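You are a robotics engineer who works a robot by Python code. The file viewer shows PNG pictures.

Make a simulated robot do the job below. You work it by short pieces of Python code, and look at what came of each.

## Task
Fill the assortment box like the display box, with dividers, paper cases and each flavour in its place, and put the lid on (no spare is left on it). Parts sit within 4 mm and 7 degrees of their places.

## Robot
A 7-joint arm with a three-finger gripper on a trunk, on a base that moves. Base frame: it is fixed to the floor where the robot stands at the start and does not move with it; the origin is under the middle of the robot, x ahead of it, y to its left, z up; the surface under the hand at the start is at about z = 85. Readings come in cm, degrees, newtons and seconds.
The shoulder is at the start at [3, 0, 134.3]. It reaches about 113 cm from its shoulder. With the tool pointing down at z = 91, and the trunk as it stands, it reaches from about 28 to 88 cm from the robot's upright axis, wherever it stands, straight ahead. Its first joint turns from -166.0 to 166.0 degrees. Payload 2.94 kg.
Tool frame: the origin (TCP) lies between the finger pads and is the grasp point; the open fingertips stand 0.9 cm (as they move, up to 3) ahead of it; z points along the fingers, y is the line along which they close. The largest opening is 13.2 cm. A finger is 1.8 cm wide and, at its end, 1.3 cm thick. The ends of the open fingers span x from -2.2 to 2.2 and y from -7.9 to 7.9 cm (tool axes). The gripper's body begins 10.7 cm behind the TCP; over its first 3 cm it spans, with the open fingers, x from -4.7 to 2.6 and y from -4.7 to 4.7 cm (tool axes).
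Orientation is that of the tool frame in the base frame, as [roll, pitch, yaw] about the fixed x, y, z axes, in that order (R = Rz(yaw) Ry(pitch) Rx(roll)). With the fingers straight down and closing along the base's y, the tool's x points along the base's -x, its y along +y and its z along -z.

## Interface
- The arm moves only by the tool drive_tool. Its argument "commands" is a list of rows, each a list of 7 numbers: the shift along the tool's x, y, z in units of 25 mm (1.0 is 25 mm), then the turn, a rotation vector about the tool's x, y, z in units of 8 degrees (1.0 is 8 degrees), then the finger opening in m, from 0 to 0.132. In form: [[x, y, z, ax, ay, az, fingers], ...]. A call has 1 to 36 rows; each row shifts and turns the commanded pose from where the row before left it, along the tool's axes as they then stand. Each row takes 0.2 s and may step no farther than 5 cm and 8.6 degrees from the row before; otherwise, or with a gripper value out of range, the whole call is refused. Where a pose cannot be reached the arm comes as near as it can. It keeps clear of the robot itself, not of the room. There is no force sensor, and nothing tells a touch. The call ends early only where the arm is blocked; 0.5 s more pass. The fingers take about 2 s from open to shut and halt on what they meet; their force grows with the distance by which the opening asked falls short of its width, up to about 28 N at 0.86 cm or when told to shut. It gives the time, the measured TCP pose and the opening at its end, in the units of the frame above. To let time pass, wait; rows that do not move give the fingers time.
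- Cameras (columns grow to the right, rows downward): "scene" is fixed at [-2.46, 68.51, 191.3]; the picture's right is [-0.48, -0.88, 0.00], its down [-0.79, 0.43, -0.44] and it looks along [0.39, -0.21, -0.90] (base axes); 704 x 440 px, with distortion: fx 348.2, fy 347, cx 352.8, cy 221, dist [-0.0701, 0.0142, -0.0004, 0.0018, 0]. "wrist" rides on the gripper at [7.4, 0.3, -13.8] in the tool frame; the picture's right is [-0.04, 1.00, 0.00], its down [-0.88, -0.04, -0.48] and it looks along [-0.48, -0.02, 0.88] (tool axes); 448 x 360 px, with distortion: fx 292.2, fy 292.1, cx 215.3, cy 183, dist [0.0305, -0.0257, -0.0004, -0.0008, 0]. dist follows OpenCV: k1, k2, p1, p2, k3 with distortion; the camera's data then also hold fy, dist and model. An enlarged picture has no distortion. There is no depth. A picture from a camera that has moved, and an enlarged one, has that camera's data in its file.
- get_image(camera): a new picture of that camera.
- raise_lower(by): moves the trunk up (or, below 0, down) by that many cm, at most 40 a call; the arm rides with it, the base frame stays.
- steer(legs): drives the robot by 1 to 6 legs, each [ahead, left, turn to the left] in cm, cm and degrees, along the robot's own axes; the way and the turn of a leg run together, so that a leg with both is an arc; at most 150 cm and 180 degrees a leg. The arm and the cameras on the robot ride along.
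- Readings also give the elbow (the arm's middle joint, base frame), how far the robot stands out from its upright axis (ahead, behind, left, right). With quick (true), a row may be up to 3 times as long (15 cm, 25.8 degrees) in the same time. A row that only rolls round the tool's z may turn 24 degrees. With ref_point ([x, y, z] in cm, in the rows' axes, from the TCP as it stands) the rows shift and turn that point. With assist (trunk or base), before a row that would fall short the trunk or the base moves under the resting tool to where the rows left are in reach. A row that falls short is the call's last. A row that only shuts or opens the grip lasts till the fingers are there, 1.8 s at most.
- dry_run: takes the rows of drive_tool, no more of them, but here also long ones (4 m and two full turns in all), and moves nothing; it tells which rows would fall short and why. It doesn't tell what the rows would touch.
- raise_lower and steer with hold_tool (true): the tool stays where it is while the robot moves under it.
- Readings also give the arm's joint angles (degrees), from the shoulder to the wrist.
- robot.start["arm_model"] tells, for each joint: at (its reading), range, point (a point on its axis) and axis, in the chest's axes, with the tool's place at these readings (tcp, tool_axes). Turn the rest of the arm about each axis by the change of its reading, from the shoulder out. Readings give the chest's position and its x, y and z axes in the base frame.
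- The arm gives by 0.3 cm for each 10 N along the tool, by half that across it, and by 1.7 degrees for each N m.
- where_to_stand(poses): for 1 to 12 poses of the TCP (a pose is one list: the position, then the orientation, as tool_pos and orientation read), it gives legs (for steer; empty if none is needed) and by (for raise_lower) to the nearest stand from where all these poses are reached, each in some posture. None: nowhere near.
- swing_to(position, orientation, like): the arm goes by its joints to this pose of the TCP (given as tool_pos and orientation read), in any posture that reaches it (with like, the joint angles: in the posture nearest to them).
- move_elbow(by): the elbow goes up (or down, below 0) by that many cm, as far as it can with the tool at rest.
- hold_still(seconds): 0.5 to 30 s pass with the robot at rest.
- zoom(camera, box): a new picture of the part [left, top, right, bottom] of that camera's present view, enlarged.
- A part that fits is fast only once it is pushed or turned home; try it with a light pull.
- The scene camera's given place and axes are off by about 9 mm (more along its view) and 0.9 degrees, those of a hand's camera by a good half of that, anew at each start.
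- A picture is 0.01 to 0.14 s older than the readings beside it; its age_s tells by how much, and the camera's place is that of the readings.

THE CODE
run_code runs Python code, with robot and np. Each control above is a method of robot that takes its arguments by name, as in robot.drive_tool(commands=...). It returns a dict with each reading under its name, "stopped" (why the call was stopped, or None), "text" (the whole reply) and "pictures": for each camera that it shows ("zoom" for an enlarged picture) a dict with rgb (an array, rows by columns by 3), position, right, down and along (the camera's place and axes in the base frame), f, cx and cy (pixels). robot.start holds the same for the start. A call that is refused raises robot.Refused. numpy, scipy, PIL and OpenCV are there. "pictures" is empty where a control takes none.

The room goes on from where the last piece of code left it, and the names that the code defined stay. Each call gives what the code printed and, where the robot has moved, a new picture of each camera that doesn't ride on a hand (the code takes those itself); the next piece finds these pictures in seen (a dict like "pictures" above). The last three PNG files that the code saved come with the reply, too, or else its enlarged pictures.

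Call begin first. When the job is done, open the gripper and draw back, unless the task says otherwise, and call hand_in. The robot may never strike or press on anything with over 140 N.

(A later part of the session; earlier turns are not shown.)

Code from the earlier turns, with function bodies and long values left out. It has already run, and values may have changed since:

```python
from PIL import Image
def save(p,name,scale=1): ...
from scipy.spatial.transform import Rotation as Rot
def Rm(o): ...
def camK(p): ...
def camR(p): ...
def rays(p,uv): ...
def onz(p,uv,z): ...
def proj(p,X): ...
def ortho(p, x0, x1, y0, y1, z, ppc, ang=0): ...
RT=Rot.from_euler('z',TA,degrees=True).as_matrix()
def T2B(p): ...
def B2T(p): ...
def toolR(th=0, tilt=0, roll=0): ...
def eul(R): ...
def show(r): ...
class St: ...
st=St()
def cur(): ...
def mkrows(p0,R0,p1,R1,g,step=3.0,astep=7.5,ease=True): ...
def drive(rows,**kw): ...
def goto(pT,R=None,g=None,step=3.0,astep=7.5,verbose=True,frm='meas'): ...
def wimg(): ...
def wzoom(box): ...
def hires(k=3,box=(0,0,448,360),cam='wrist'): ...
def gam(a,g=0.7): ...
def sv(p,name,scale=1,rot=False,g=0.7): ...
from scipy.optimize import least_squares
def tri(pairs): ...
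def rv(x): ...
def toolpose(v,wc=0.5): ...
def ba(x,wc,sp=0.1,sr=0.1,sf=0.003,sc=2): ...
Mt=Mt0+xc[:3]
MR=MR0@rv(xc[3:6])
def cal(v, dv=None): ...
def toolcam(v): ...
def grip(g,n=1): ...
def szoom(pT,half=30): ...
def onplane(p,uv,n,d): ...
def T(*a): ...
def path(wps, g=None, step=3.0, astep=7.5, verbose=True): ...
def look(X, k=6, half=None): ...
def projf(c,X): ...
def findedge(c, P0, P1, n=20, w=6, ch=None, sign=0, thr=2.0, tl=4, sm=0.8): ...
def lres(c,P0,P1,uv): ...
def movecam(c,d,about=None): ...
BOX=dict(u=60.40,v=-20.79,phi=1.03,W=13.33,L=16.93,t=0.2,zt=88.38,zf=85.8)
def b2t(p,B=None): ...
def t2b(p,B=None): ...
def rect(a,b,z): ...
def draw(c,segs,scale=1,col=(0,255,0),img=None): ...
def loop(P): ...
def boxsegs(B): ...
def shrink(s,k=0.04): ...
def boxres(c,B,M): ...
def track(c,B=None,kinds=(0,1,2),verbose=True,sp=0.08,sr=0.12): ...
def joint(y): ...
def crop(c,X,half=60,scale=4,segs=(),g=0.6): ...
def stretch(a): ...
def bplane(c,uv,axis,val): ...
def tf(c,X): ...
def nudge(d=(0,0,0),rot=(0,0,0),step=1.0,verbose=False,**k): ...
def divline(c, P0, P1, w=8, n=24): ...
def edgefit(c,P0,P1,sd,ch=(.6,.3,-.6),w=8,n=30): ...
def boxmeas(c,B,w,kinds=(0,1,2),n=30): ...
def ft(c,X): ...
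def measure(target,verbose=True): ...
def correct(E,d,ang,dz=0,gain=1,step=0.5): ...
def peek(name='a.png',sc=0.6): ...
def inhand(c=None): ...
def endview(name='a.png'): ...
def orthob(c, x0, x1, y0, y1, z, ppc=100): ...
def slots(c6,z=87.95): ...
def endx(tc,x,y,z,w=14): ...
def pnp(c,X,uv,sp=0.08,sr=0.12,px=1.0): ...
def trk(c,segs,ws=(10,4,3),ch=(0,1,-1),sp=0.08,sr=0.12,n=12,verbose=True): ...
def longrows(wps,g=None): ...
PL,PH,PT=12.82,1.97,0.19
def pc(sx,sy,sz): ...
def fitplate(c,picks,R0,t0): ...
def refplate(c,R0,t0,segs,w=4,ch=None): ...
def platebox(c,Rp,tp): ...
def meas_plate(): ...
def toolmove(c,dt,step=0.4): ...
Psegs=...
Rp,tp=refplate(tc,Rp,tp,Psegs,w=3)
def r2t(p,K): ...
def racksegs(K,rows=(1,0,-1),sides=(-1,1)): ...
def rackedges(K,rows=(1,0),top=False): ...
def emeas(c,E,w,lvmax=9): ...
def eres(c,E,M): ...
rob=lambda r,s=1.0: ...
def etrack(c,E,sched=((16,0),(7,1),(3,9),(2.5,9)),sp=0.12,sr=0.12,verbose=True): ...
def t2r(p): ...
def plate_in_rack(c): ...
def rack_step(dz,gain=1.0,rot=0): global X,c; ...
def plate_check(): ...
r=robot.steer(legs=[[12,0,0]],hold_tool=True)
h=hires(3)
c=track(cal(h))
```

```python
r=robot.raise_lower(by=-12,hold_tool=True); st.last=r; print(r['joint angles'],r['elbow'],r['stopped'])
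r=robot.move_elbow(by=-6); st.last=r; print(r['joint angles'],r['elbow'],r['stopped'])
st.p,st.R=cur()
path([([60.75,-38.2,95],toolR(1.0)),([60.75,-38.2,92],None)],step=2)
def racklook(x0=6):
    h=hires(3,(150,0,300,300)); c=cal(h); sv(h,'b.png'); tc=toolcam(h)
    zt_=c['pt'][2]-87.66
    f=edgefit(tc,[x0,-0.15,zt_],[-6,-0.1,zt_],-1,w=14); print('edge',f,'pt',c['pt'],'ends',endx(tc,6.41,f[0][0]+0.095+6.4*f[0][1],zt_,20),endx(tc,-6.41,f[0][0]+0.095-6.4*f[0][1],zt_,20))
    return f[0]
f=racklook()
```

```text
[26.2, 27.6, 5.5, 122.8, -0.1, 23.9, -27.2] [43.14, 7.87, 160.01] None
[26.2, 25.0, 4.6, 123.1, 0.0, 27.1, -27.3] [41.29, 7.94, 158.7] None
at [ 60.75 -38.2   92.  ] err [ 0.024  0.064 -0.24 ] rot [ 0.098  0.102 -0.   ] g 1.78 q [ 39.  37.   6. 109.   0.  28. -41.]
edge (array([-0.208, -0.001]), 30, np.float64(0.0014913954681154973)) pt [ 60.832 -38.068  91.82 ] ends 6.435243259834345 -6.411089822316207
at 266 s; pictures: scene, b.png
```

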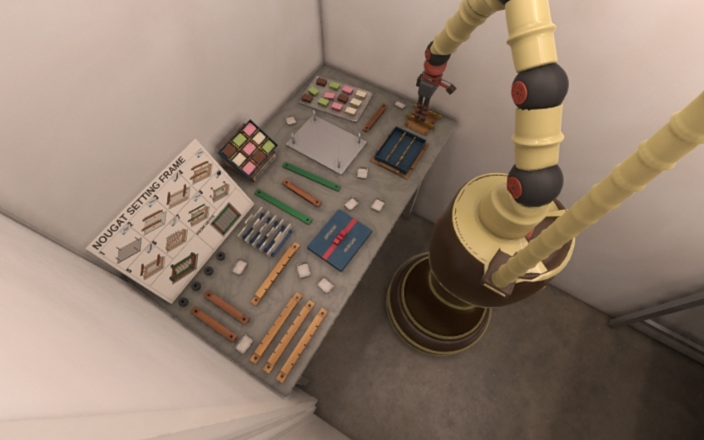

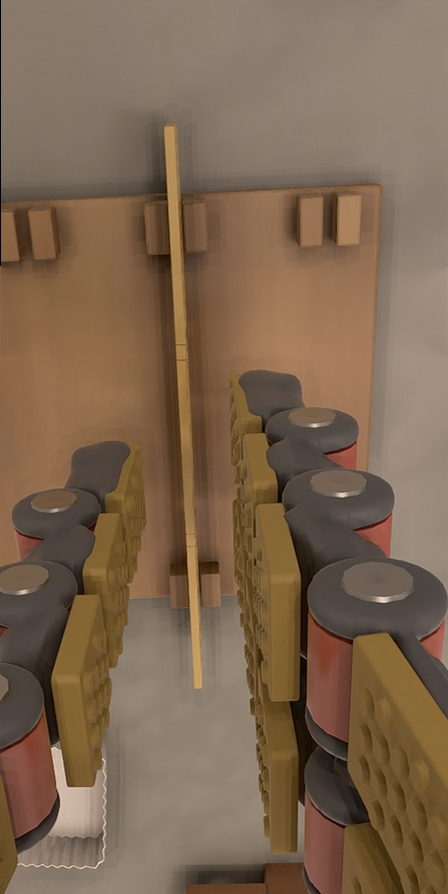

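```python
nudge([0,-0.06,-2.88],step=0.7); f=racklook()
def holdpic():
    h6=hires(6,(190,10,230,290)); return toolcam(h6)
def holdfit(tc,zt_):
    a=edgefit(tc,[6.1,-0.19,zt_],[3,-0.17,zt_],-1,w=14); b=edgefit(tc,[6.1,0.0,zt_+1.97],[3,0.03,zt_+1.97],1,w=10)
    print('top -y',a[0],a[1],'bottom +y',b[0],b[1],'near',endx(tc,6.41,-0.1,zt_,30),'far',endx(tc,-6.41,-0.08,zt_,30)); return a[0],b[0]
if abs(f[0]+0.155)<0.08:
    print(grip(0.6,1),grip(0,3))
    nudge([0,0,0.3],step=0.15); tc1=holdpic(); holdfit(tc1,1.22)
    r=robot.hold_still(seconds=4); print(r['grip_width']); tc2=holdpic(); holdfit(tc2,1.22)
    sv(np.hstack([tc1['rgb'],tc2['rgb']]),'a.png',0.7)
```

```text
edge (array([-0.141, -0.001]), 30, np.float64(0.0013742298254564023)) pt [ 60.857 -38.101  89.017] ends 6.500482685915858 -6.30760432039668
0.57 0.16
top -y [-0.151 -0.004] 30 bottom +y [ 0.033 -0.004] 30 near 6.460940944969447 far -6.311421215461479
0.16
top -y [-0.152 -0.004] 30 bottom +y [ 0.034 -0.004] 30 near 6.460678253286095 far -6.310831425525298
at 274 s; pictures: scene, b.png, a.png
```

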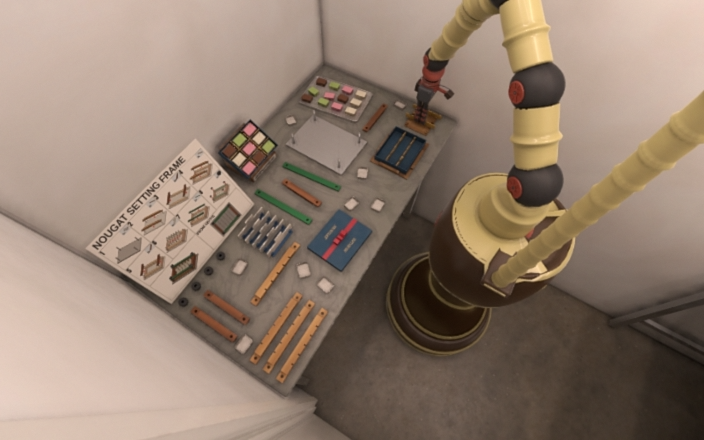

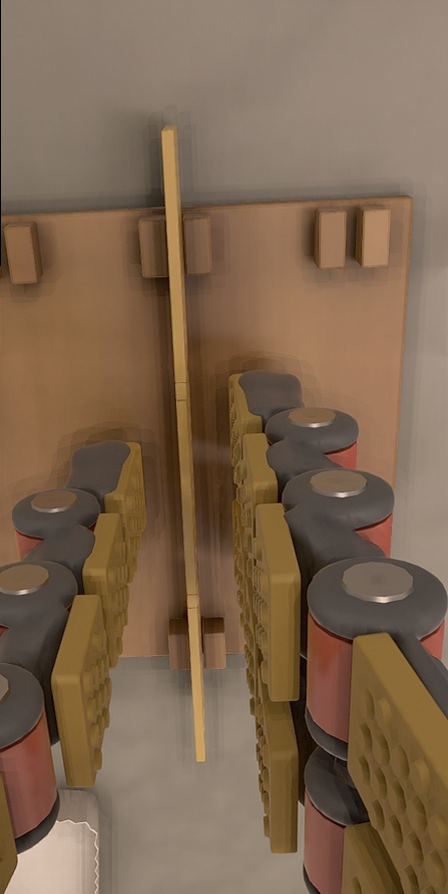

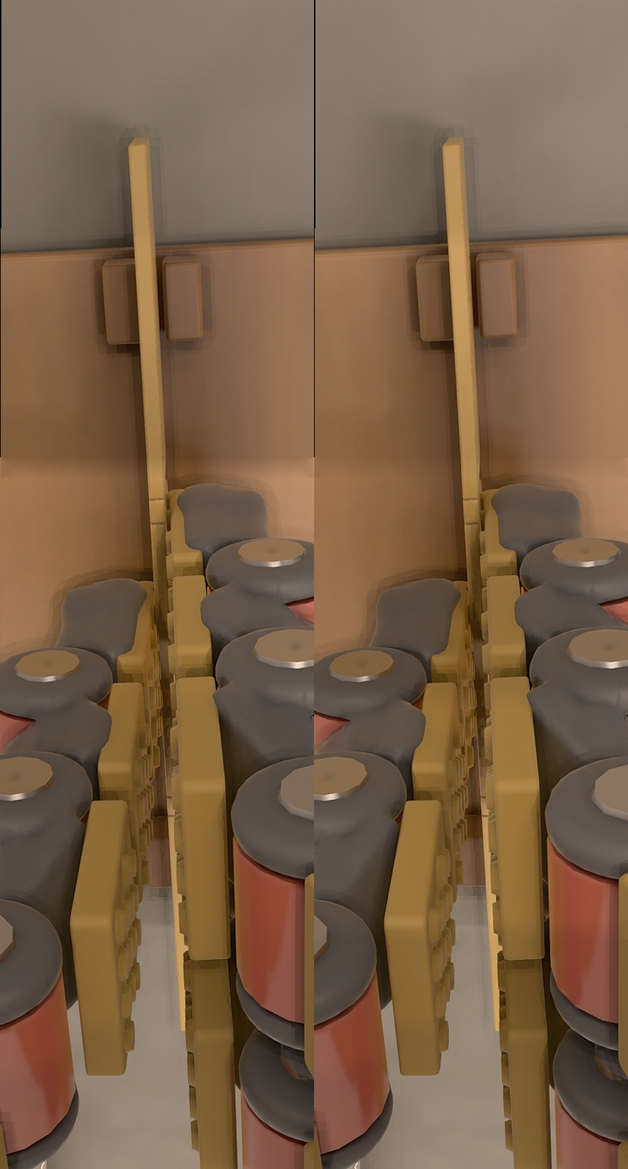

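```python
nudge([0,0.02,0.9],step=0.12); print(st.last['grip_width']); tc=holdpic(); holdfit(tc,1.25)
assert st.last['grip_width']>0.1
nudge([0,0,3.2],step=1.0)
P=b2t([-0.05,2.85,92.4])
path([([60.75,-38,94],None),([P[0],P[1],94],toolR(BOX['phi']+0.2)),(P,None)],step=1.5,astep=6)
tc=holdpic(); a,b=holdfit(tc,1.25)
q1=crop(tc,[6.4,0,2.2],(70,70),4); q2=crop(tc,[-6.35,0,1.3],(70,70),4)
Image.fromarray(np.hstack([stretch(q1['rgb']),stretch(q2['rgb'])])).save('b.png')
h=hires(3,(0,0,448,300)); sv(h,'a.png')
```

```text
0.16
top -y [-0.151 -0.004] 30 bottom +y [ 0.034 -0.004] 30 near 6.4585728533429325 far -6.33806221723454
at [ 60.28  -18.064  92.4  ] err [-0.065 -0.119 -0.09 ] rot [ 0.305 -0.193  0.143] g 0.16 q [ 20.  27.  13. 122.   1.  18. -23.]
top -y [-0.152 -0.004] 30 bottom +y [ 0.033 -0.004] 30 near 6.53094475157841 far -6.339322205515377
at 283 s; pictures: scene, b.png, a.png
```

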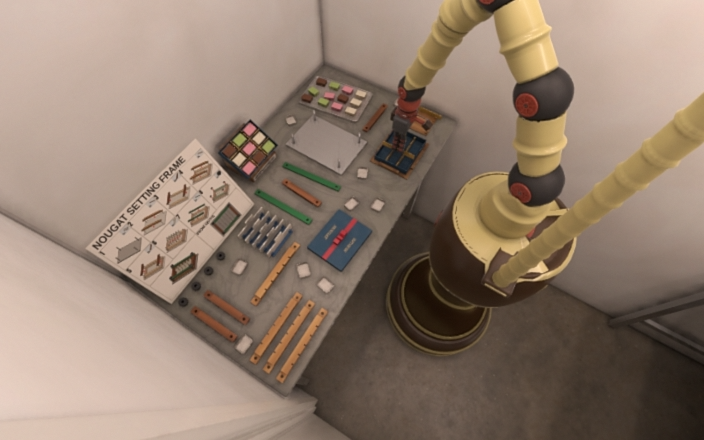

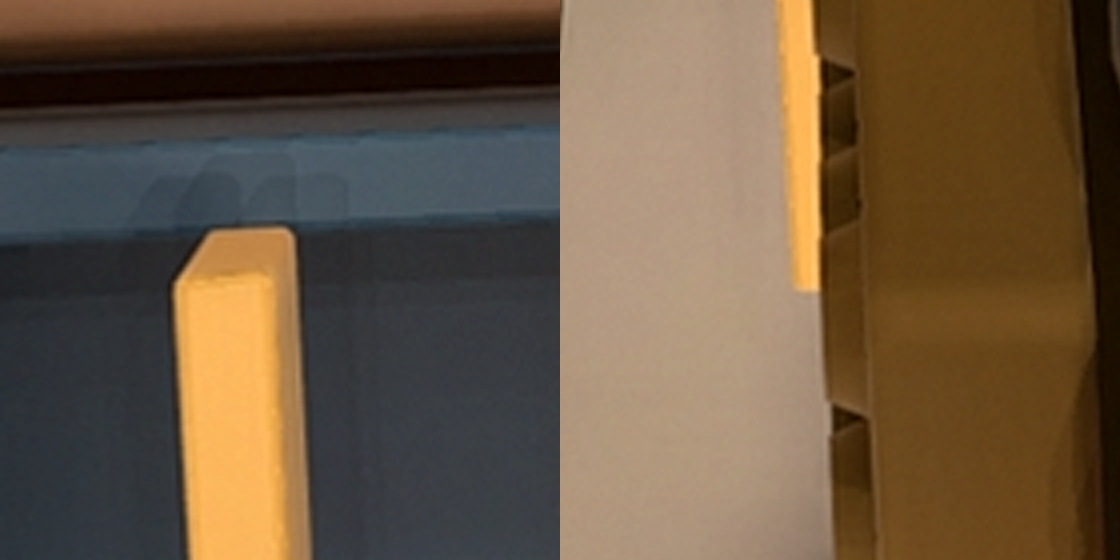

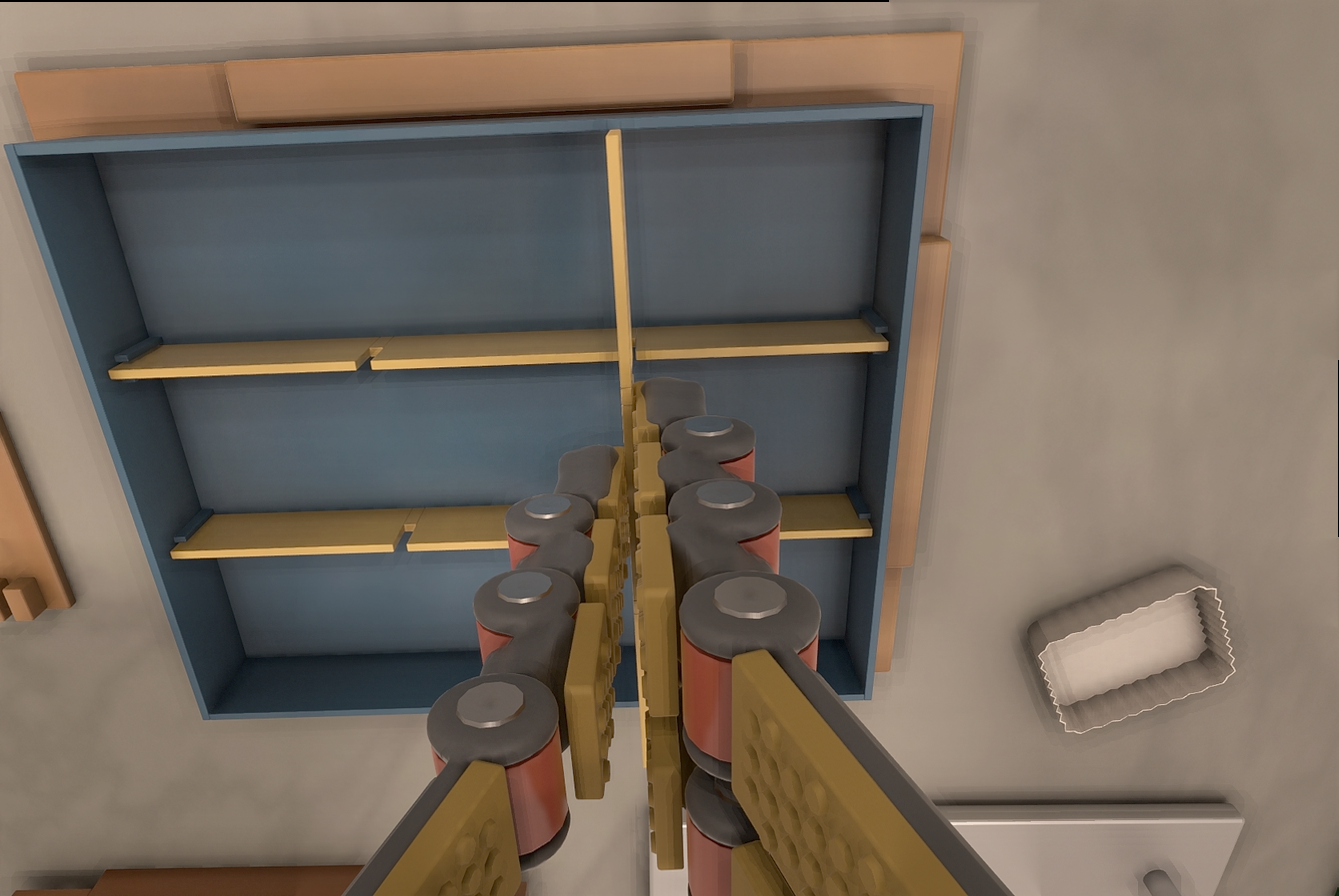

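```python
def solvehand(q1,q2,pn,pb,pf,L,a,b):
    zs=np.linspace(0.8,1.8,101); ls=[np.linalg.norm(onz(q1,[pn],z_)[0]-onz(q2,[pf],z_)[0]) for z_ in zs]; z_=np.interp(L,ls,zs)
    n_=onz(q1,[pn],z_)[0]; f_=onz(q2,[pf],z_)[0]; bt=onz(q1,[pb],z_+PH)[0]; print('top z',z_,n_,f_,bt)
    return np.array([[bt[0],bt[1]-0.093,z_+PH],[bt[0]-L,bt[1]-0.093+f_[1]-n_[1],z_+PH]])
HD=solvehand(q1,q2,(175,281),(294,227),(235,290),12.82,a,b); print(HD)
c=track(cal(h)); SL2=slots(c)
TG=[[-6.39,2.76],[6.43,2.825]]
E,d,ang=measure(TG)
correct(E,d,ang,dz=-(E[:,2].min()-88.85)); E,d,ang=measure(TG)
correct(E,d,ang if abs(ang)>0.35 else 0,dz=-(E[:,2].min()-88.6),gain=0.8); E,d,ang=measure(TG); inhand()
endview()
```

```text
top z 1.2851416580923967 [ 6.452 -0.175  1.285] [-6.368 -0.126  1.285] [6.452 0.003 3.255]
[[ 6.452 -0.09   3.255]
 [-6.368 -0.041  3.255]]
track d [ 0.031  0.07   0.072  0.049 -0.083 -0.167] n 238 med|r| 0.11 sides [0, 1, 2, 3]
-1 -1 [-2.175 -2.837  0.33   0.193]
-1 1 [-2.16   2.851  0.147  0.198]
1 -1 [ 2.2   -2.799  0.328  0.195]
1 1 [2.188 2.714 0.237 0.16 ]
ends [-6.525  2.761 89.116] [ 6.295  2.85  89.166] corr [ 0.135 -0.013] ang -0.110 n 240 res 0.10 roll [0.214 0.334]
ends [-6.441  2.71  88.862] [ 6.379  2.8   88.917] corr [0.051 0.037] ang -0.108 n 236 res 0.10 roll [0.239 0.327]
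ends [-6.338  2.669 88.609] [ 6.482  2.758 88.665] corr [-0.052  0.079] ang -0.106 n 236 res 0.11 roll [0.24  0.351]
inhand: near y -0.088 slope -0.0040 end x 6.536
at 285 s; pictures: scene, a.png
```

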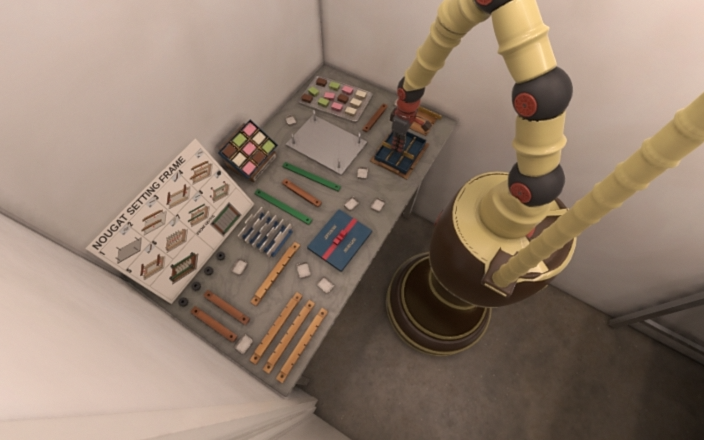

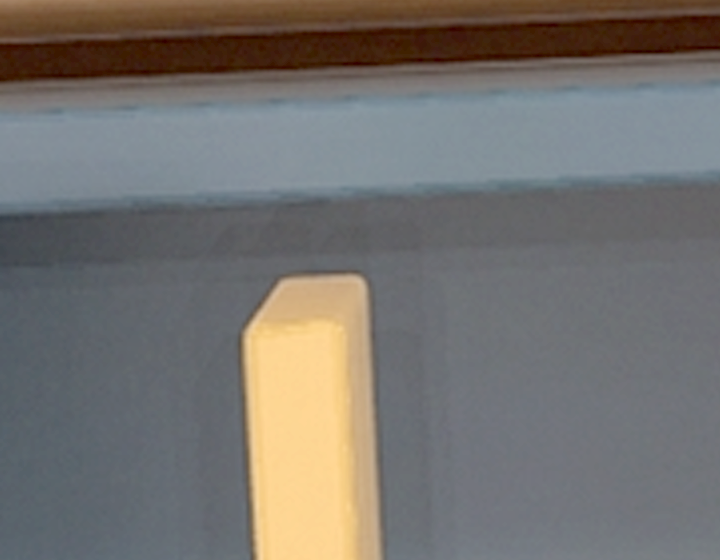

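```python
TG=[[-6.40,2.745],[6.42,2.82]]
for i in range(4):
    E_,d=E,np.mean(TG,0)-E[:,:2].mean(0)
    if abs(d[0])<0.035: break
    correct(E,d,0,gain=0.7); E,d,ang=measure(TG)
if abs(d[0])<0.045:
    correct(E,d,0,dz=-0.45,gain=0.6,step=0.2); E,d,ang=measure(TG); inhand()
endview()
```

```text
ends [-6.428  2.76  88.657] [ 6.392  2.851 88.712] corr [ 0.028 -0.023] ang -0.069 n 235 res 0.10 roll [0.236 0.369]
ends [-6.377  2.776 88.158] [ 6.443  2.866 88.21 ] corr [-0.023 -0.039] ang -0.067 n 232 res 0.11 roll [0.227 0.308]
inhand: near y -0.088 slope -0.0037 end x 6.532
at 287 s; pictures: scene, a.png
```

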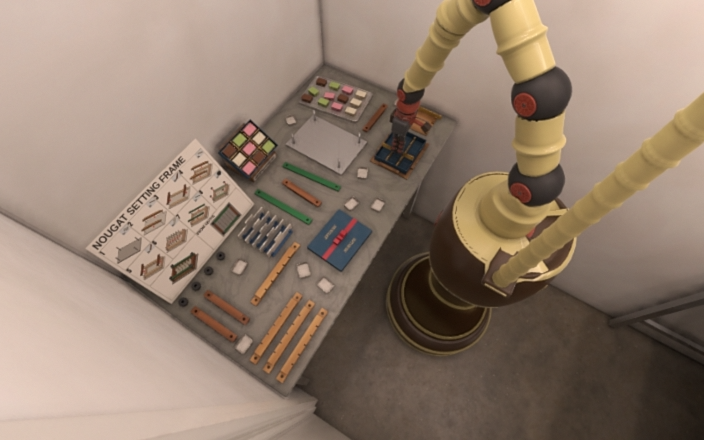

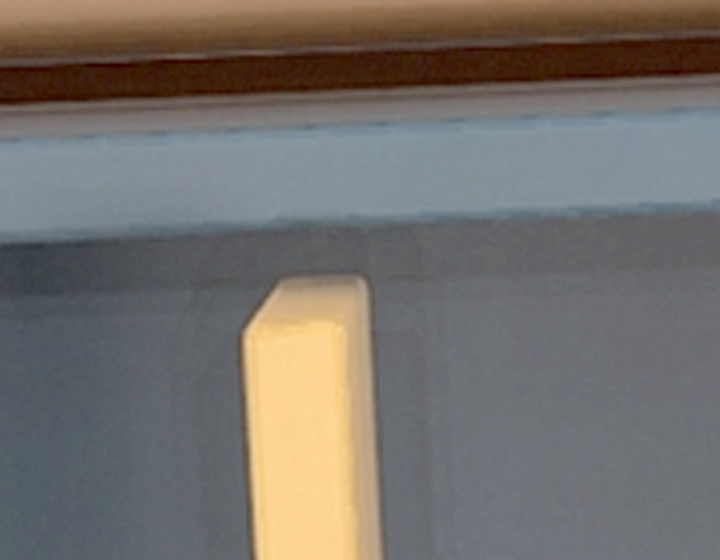

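```python
correct(E,d,0,dz=-0.45,gain=0.6,step=0.2); E,d,ang=measure(TG); inhand()
correct(E,d,0,dz=-(E[:,2].mean()-87.3),gain=0.6,step=0.2); E,d,ang=measure(TG); inhand()
h6=hires(6,(190,100,230,160)); c6=movecam(cal(h6),st.c['d']); q=crop(c6,b2t([-2.2,2.79,87.9]),(110,90),4); sv(q,'a.png')
```

```text
ends [-6.415  2.728 87.701] [ 6.405  2.836 87.755] corr [0.015 0.   ] ang -0.147 n 231 res 0.11 roll [0.234 0.308]
inhand: near y -0.088 slope -0.0037 end x 6.464
ends [-6.411  2.691 87.269] [ 6.408  2.803 87.324] corr [0.012 0.036] ang -0.166 n 224 res 0.10 roll [0.238 0.301]
inhand: near y -0.089 slope -0.0037 end x 6.465
at 290 s; pictures: scene, a.png
```

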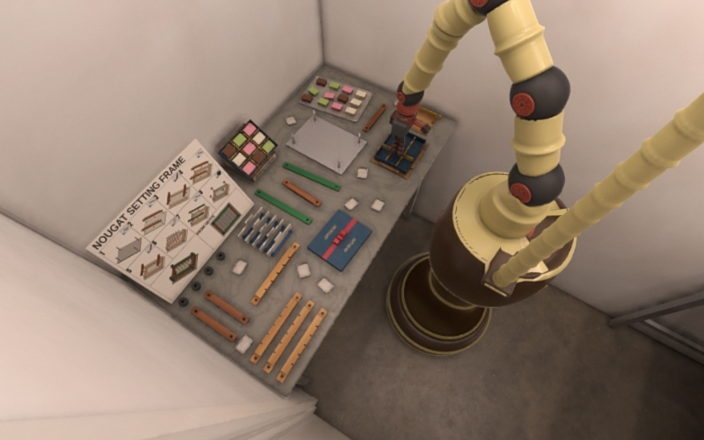

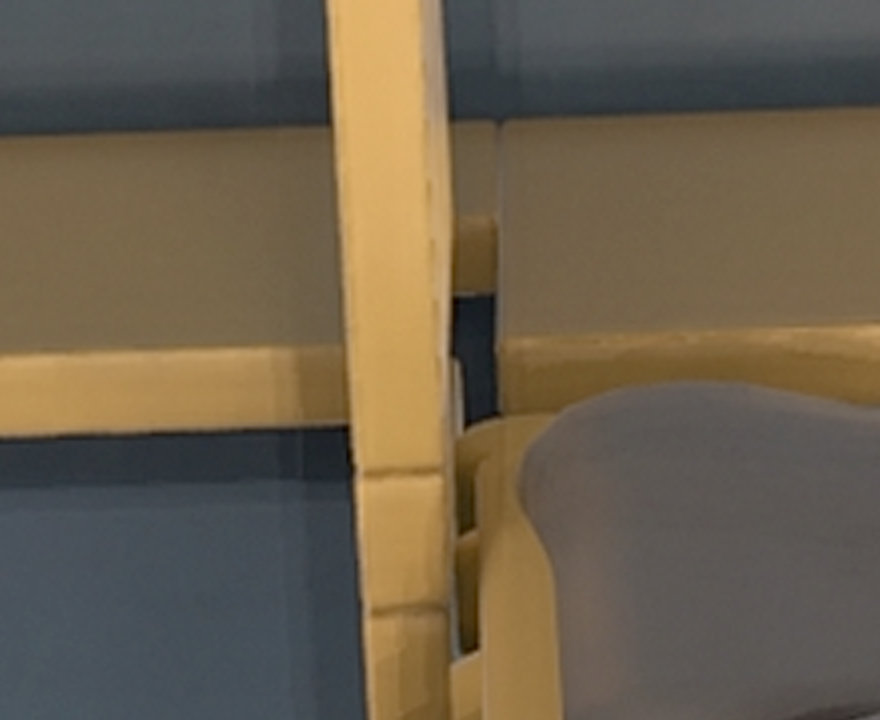

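```python
def slotview(by,name='a.png'):
    h6=hires(6,(190,100,230,160)); c6=movecam(cal(h6),st.c['d']); q=crop(c6,b2t([-2.2,by,87.9]),(110,90),4); sv(q,name); return q
correct(E,np.array([0.0,0.04]),0); E,d,ang=measure(TG)
q=slotview(2.79)
```

```text
ends [-6.418  2.694 87.279] [ 6.402  2.808 87.336] corr [0.018 0.031] ang -0.172 n 224 res 0.10 roll [0.246 0.289]
at 291 s; pictures: scene, a.png
```

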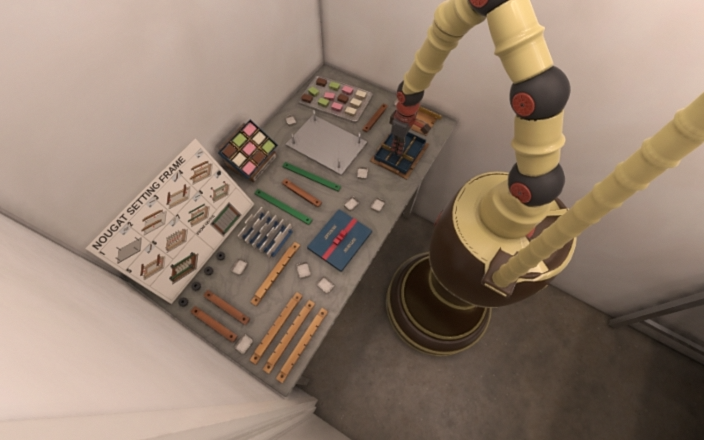

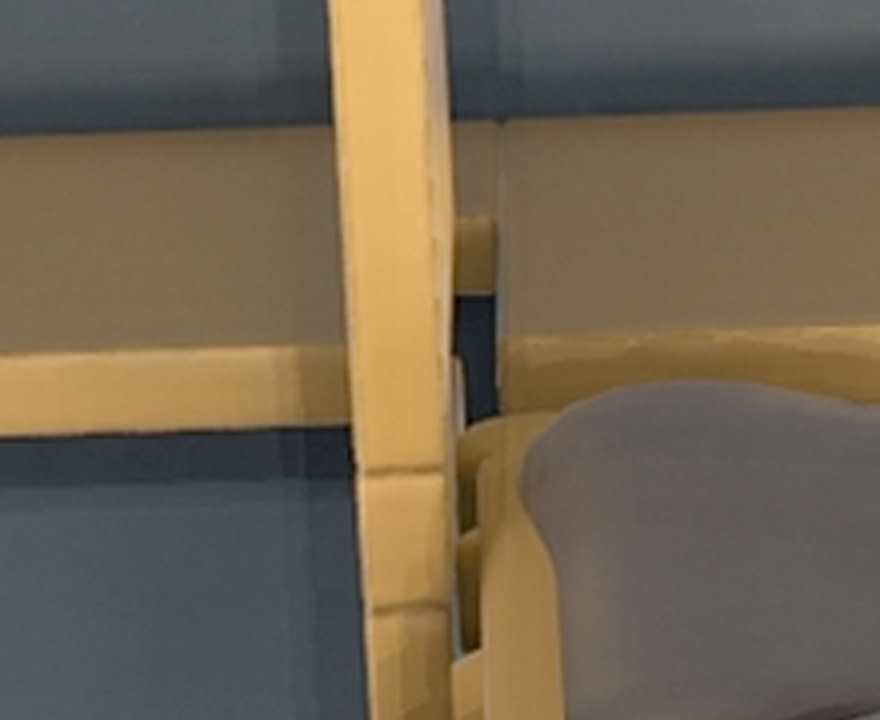

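```python
correct(E,np.array([0.0,0.03]),0); E,d,ang=measure(TG)
q=slotview(2.79)
```

```text
ends [-6.417  2.694 87.279] [ 6.403  2.807 87.335] corr [0.017 0.032] ang -0.173 n 225 res 0.10 roll [0.244 0.293]
at 291 s; pictures: scene, a.png
```

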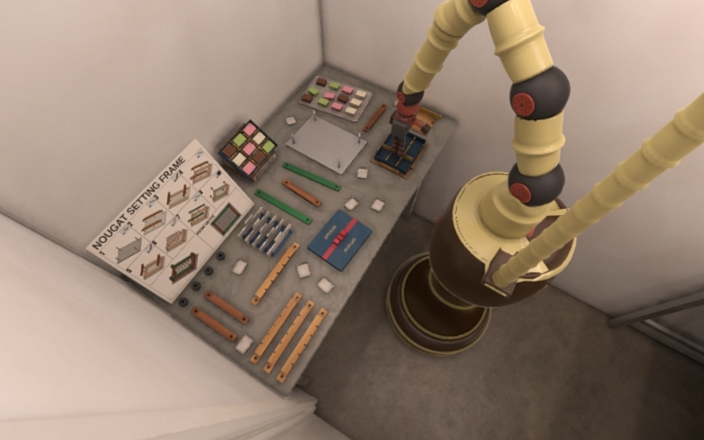

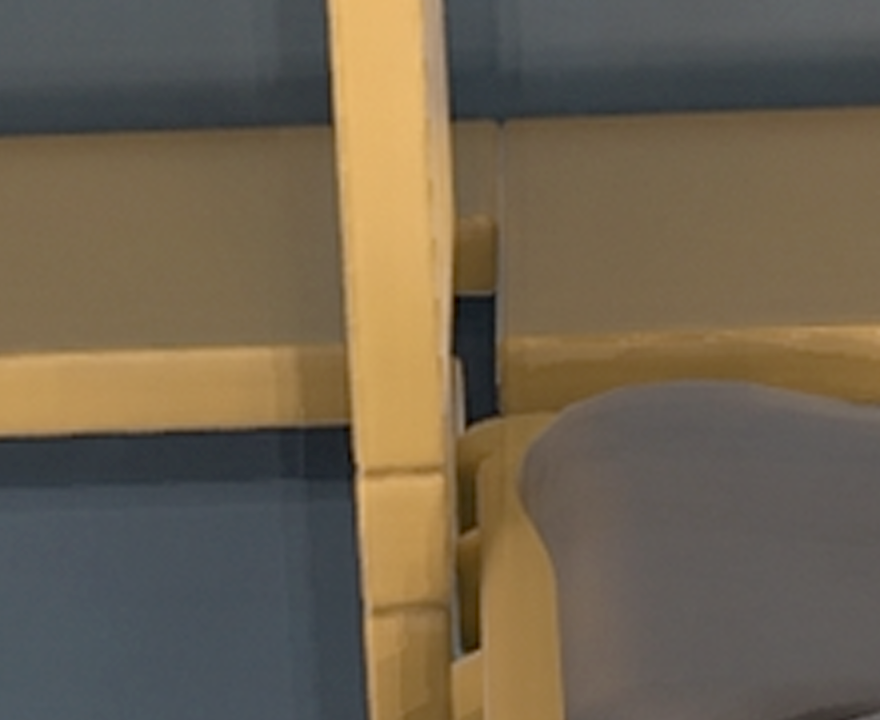

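```python
correct(E,np.array([0.0,0.03]),0); E,d,ang=measure(TG)
q=slotview(2.79)
```

```text
ends [-6.46   2.832 87.269] [ 6.359  2.945 87.325] corr [ 0.06  -0.106] ang -0.173 n 224 res 0.09 roll [0.241 0.325]
at 292 s; pictures: scene, a.png
```

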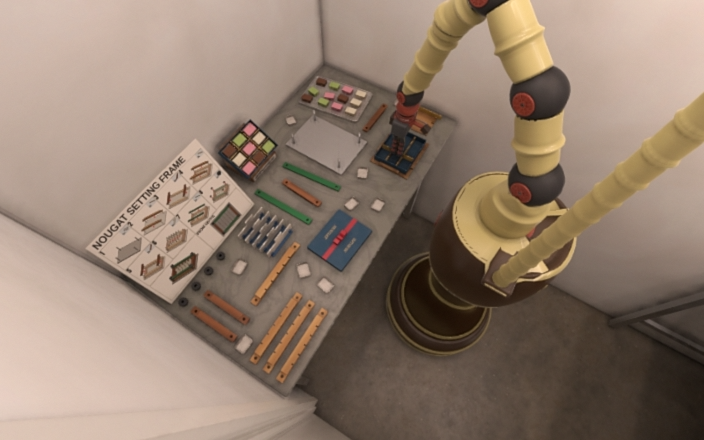

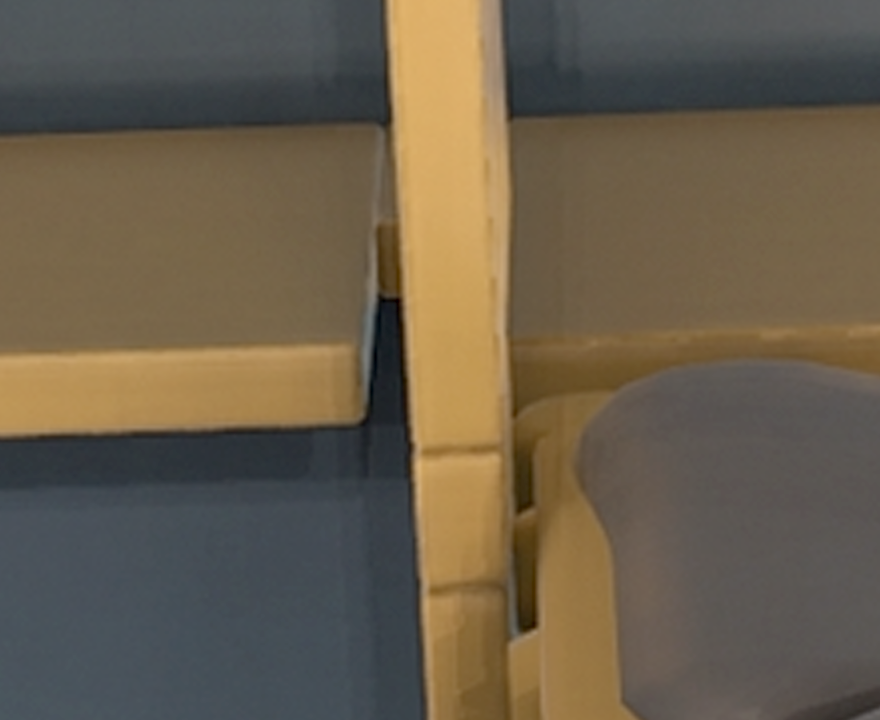

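```python
def gridstep(nx,ny,nz=0):
    nudge(B2T([0.1*nx,0.1*ny,0.1*nz]),step=0.3); drive([[0,0,0,0,0,0,st.g]])
gridstep(1,0); E,d,ang=measure(TG)
q=slotview(2.79)
```

```text
ends [-6.363  2.796 87.317] [ 6.456  2.914 87.373] corr [-0.036 -0.072] ang -0.190 n 224 res 0.12 roll [0.241 0.289]
at 293 s; pictures: scene, a.png
```

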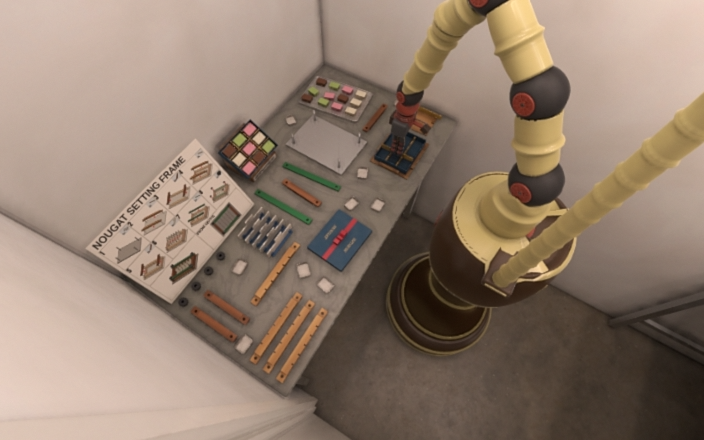

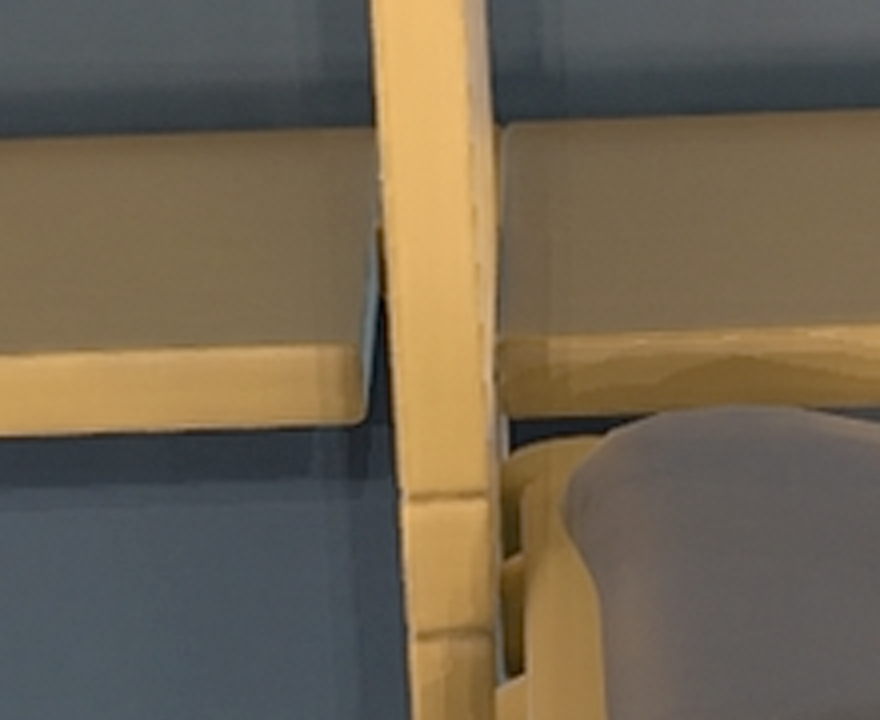

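```python
gridstep(0,-1); E,d,ang=measure(TG)
q=slotview(2.79)
```

```text
ends [-6.393  2.703 87.304] [ 6.427  2.82  87.361] corr [-0.007  0.021] ang -0.188 n 224 res 0.10 roll [0.247 0.296]
at 294 s; pictures: scene, a.png
```

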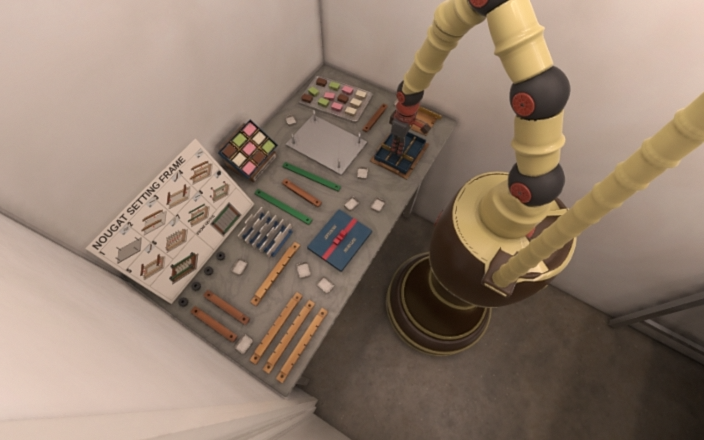

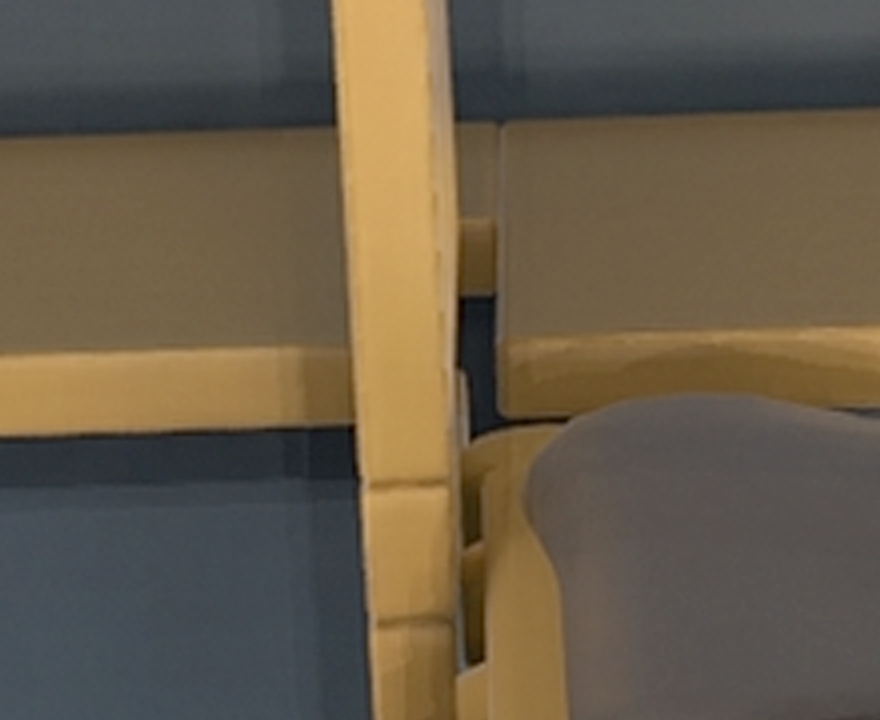

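```python
print(grip(0.55,3))
h=hires(3,(0,0,448,300)); c=track(cal(h)); st.c=c; sv(h,'b.png',0.8)
q=slotview(2.79)
```

```text
0.63
track d [-0.099  0.034  0.026 -0.049 -0.007 -0.036] n 230 med|r| 0.11 sides [0, 1, 2, 3]
at 295 s; pictures: scene, b.png, a.png
```

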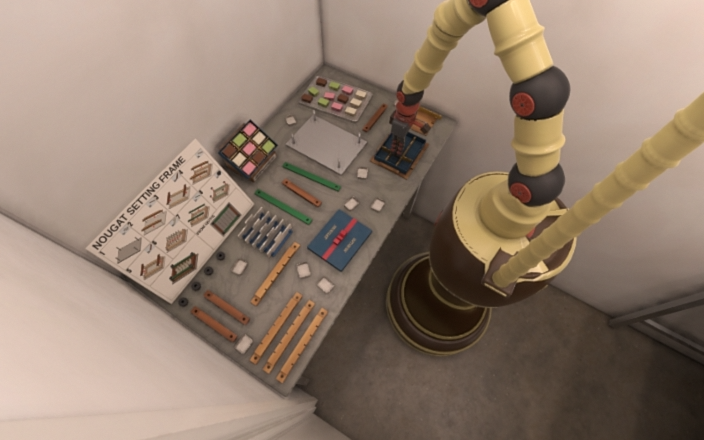

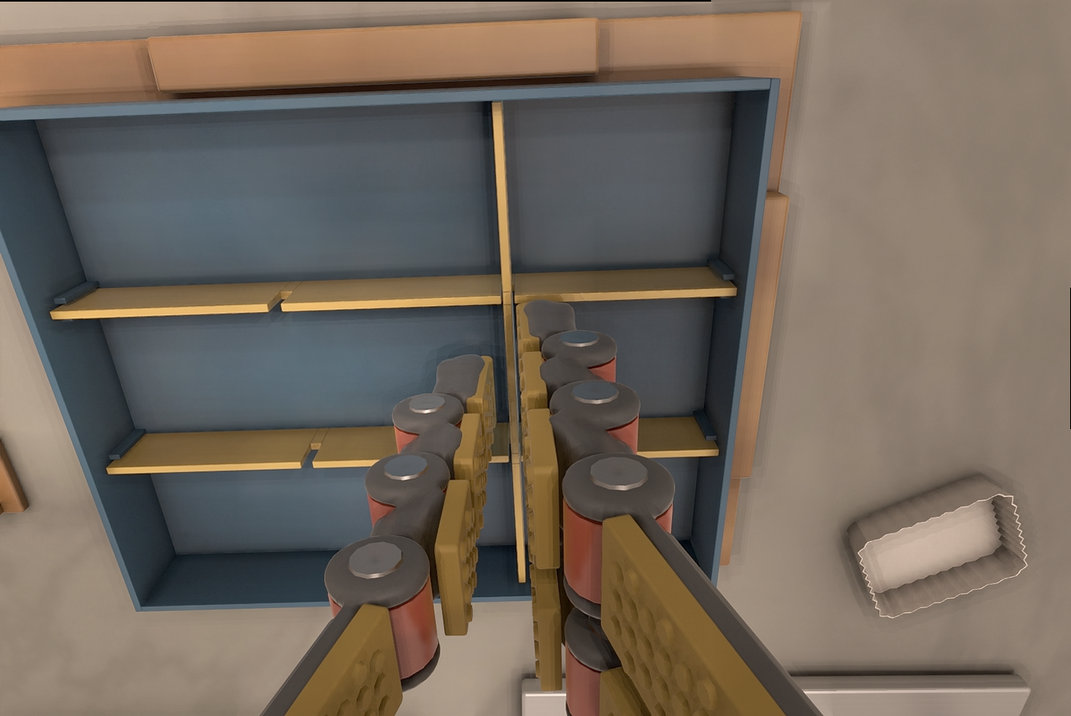

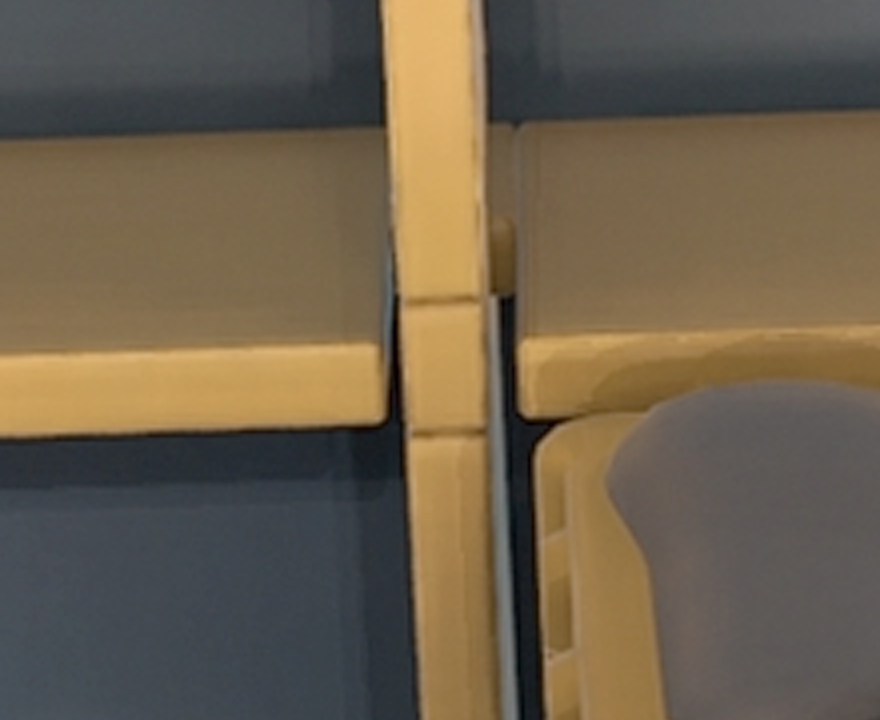

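```python
nudge([0,0,1.0],step=0.4); nudge([0,0,4],step=2,g=1.8)
Rs=toolR(1.0,0,7); RsT=RT.T@Rs; print(RsT[:,2])
piv=np.array([60.77,-44.57,86.03]); Pg=piv-RsT@np.array([0,-0.06,2.87]); print(Pg)
offz=np.array([0,0,0.15])
path([([60.7,-38,95],Rs),(Pg-RsT[:,2]*5.5+offz,None),(Pg-RsT[:,2]*3+offz,None)],step=1.5)
def s2look():
    h=hires(3,(120,0,300,300)); c=cal(h); sv(h,'b.png')
    e=findedge(c,[54.8,-44.77,87.66],[66.8,-44.52,87.66],30,14,ch=(.6,.3,-.6),sign=np.sign(lres(c,[54.8,-44.77,87.66],[66.8,-44.52,87.66],projf(c,[[60,-44.5,87.66]]))[0]))
    X=onz(c,e[:,1:],87.66); f=least_squares(lambda p:(p[0]+p[1]*(X[:,0]-60.77)-X[:,1])/0.005,[-44.6,0.02],loss='cauchy').x
    ends=[]
    for u_ in (54.37,67.18):
        v_=f[0]+f[1]*(u_-60.77)+0.09; e=findedge(c,[u_,v_-.03,87.66],[u_,v_+.03,87.66],3,16,ch=(.6,.3,-.6),tl=1); ends.append(onz(c,e[:,1:],87.66)[:,0].mean())
    dz=(1-12.82/(ends[1]-ends[0]))*(c['position'][2]-87.66)
    true=c['pt']+[60.77-np.mean(ends),-44.645-f[0],-dz]
    print('edge',f,'ends',np.array(ends),'pt',c['pt'],'true',true,'rel to grasp (tool)',(true-Pg)@RsT); return (true-Pg)@RsT
e_=s2look()
z=szoom([60.8,-44,97],37); sv(z,'a.png',1.5)
```

```text
[ 0.002 -0.122 -0.993]
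[ 60.763 -44.161  88.871]
at [ 60.756 -43.795  91.999] err [-0.044 -0.068 -0.129] rot [0.2   0.004 0.2  ] g 1.73 q [ 41.  37.  11. 103. -12.  24. -32.]
edge [-44.673   0.019] ends [54.25  67.133] pt [ 60.701 -43.868  91.932] true [ 60.779 -43.84   91.844] rel to grasp (tool) [-0.022 -0.044 -2.99 ]
at 303 s; pictures: scene, b.png, a.png
```

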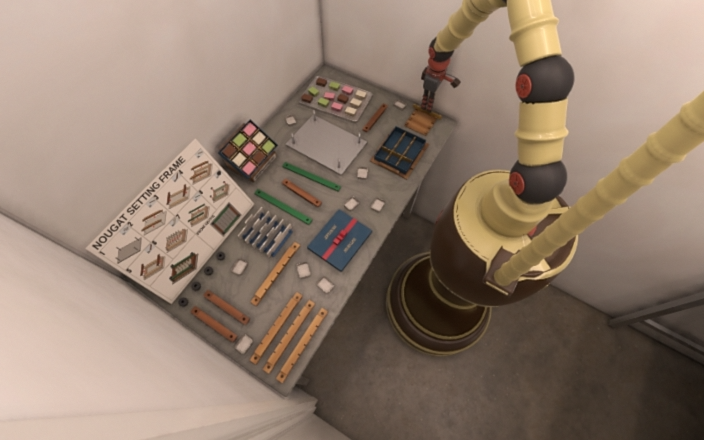

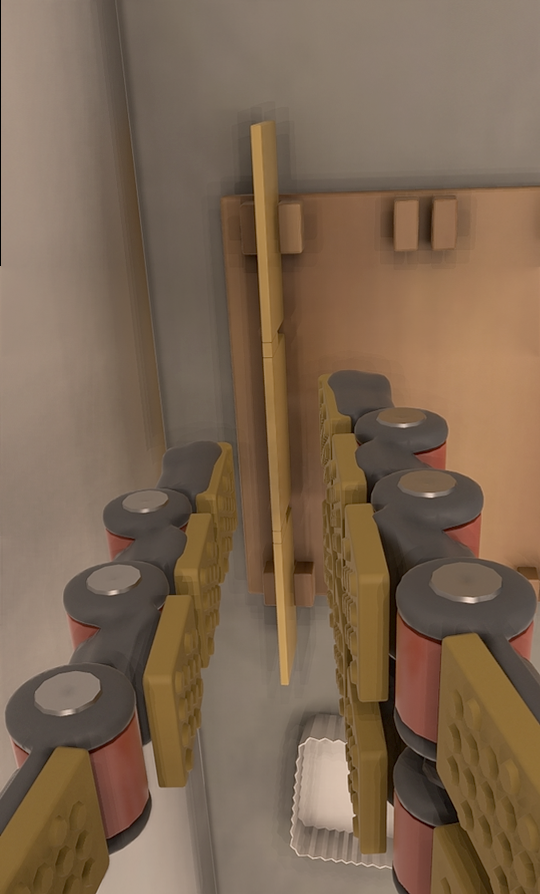

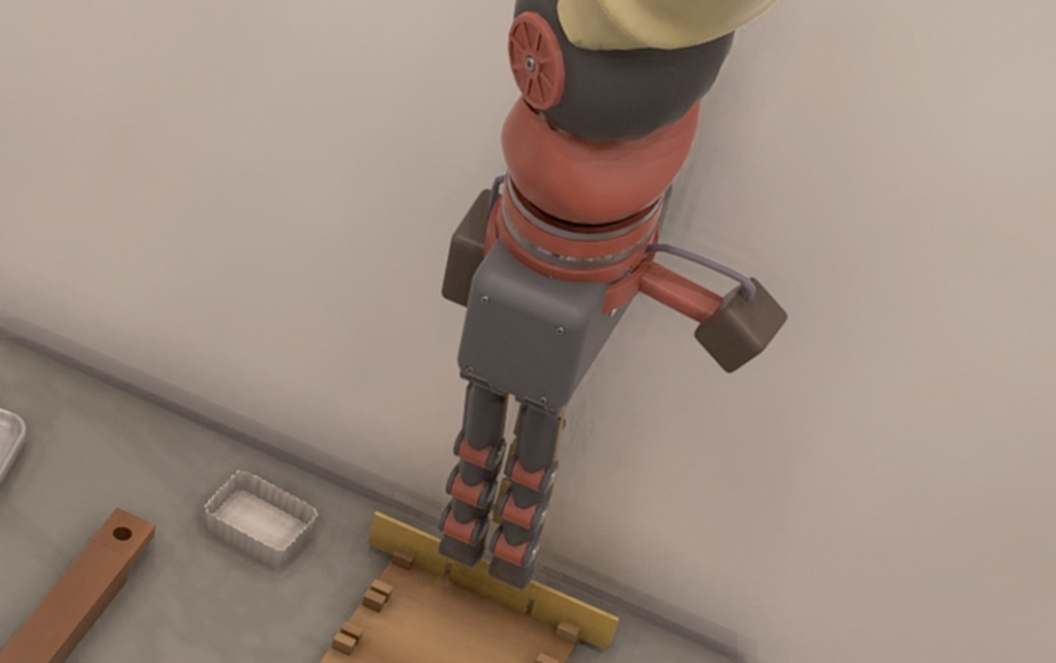

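```python
nudge(RsT@np.array([0,0.04,1.7]),step=0.5); e_=s2look()
nudge(RsT@np.array([0,-e_[1],1.3]),step=0.4,verbose=True); e_=s2look()
h6=hires(6,(170,10,230,120)); c6=cal(h6); q=crop(c6,[55.6,-44.65,86.6],(110,160),3); sv(q,'a.png')
```

```text
edge [-44.718   0.019] ends [54.28  67.224] pt [ 60.685 -44.022  90.412] true [ 60.703 -43.949  90.255] rel to grasp (tool) [ 0.056  0.042 -1.399]
at [ 60.763 -44.163  89.022] err [ 0.038 -0.027 -0.122] rot [0.2   0.004 0.2  ] g 1.75 q [ 42.  40.  12. 102. -13.  22. -31.]
edge [-44.691   0.019] ends [54.322 67.138] pt [ 60.754 -44.193  88.896] true [ 60.794 -44.147  88.899] rel to grasp (tool) [-0.031  0.01  -0.029]
at 306 s; pictures: scene, b.png, a.png
```

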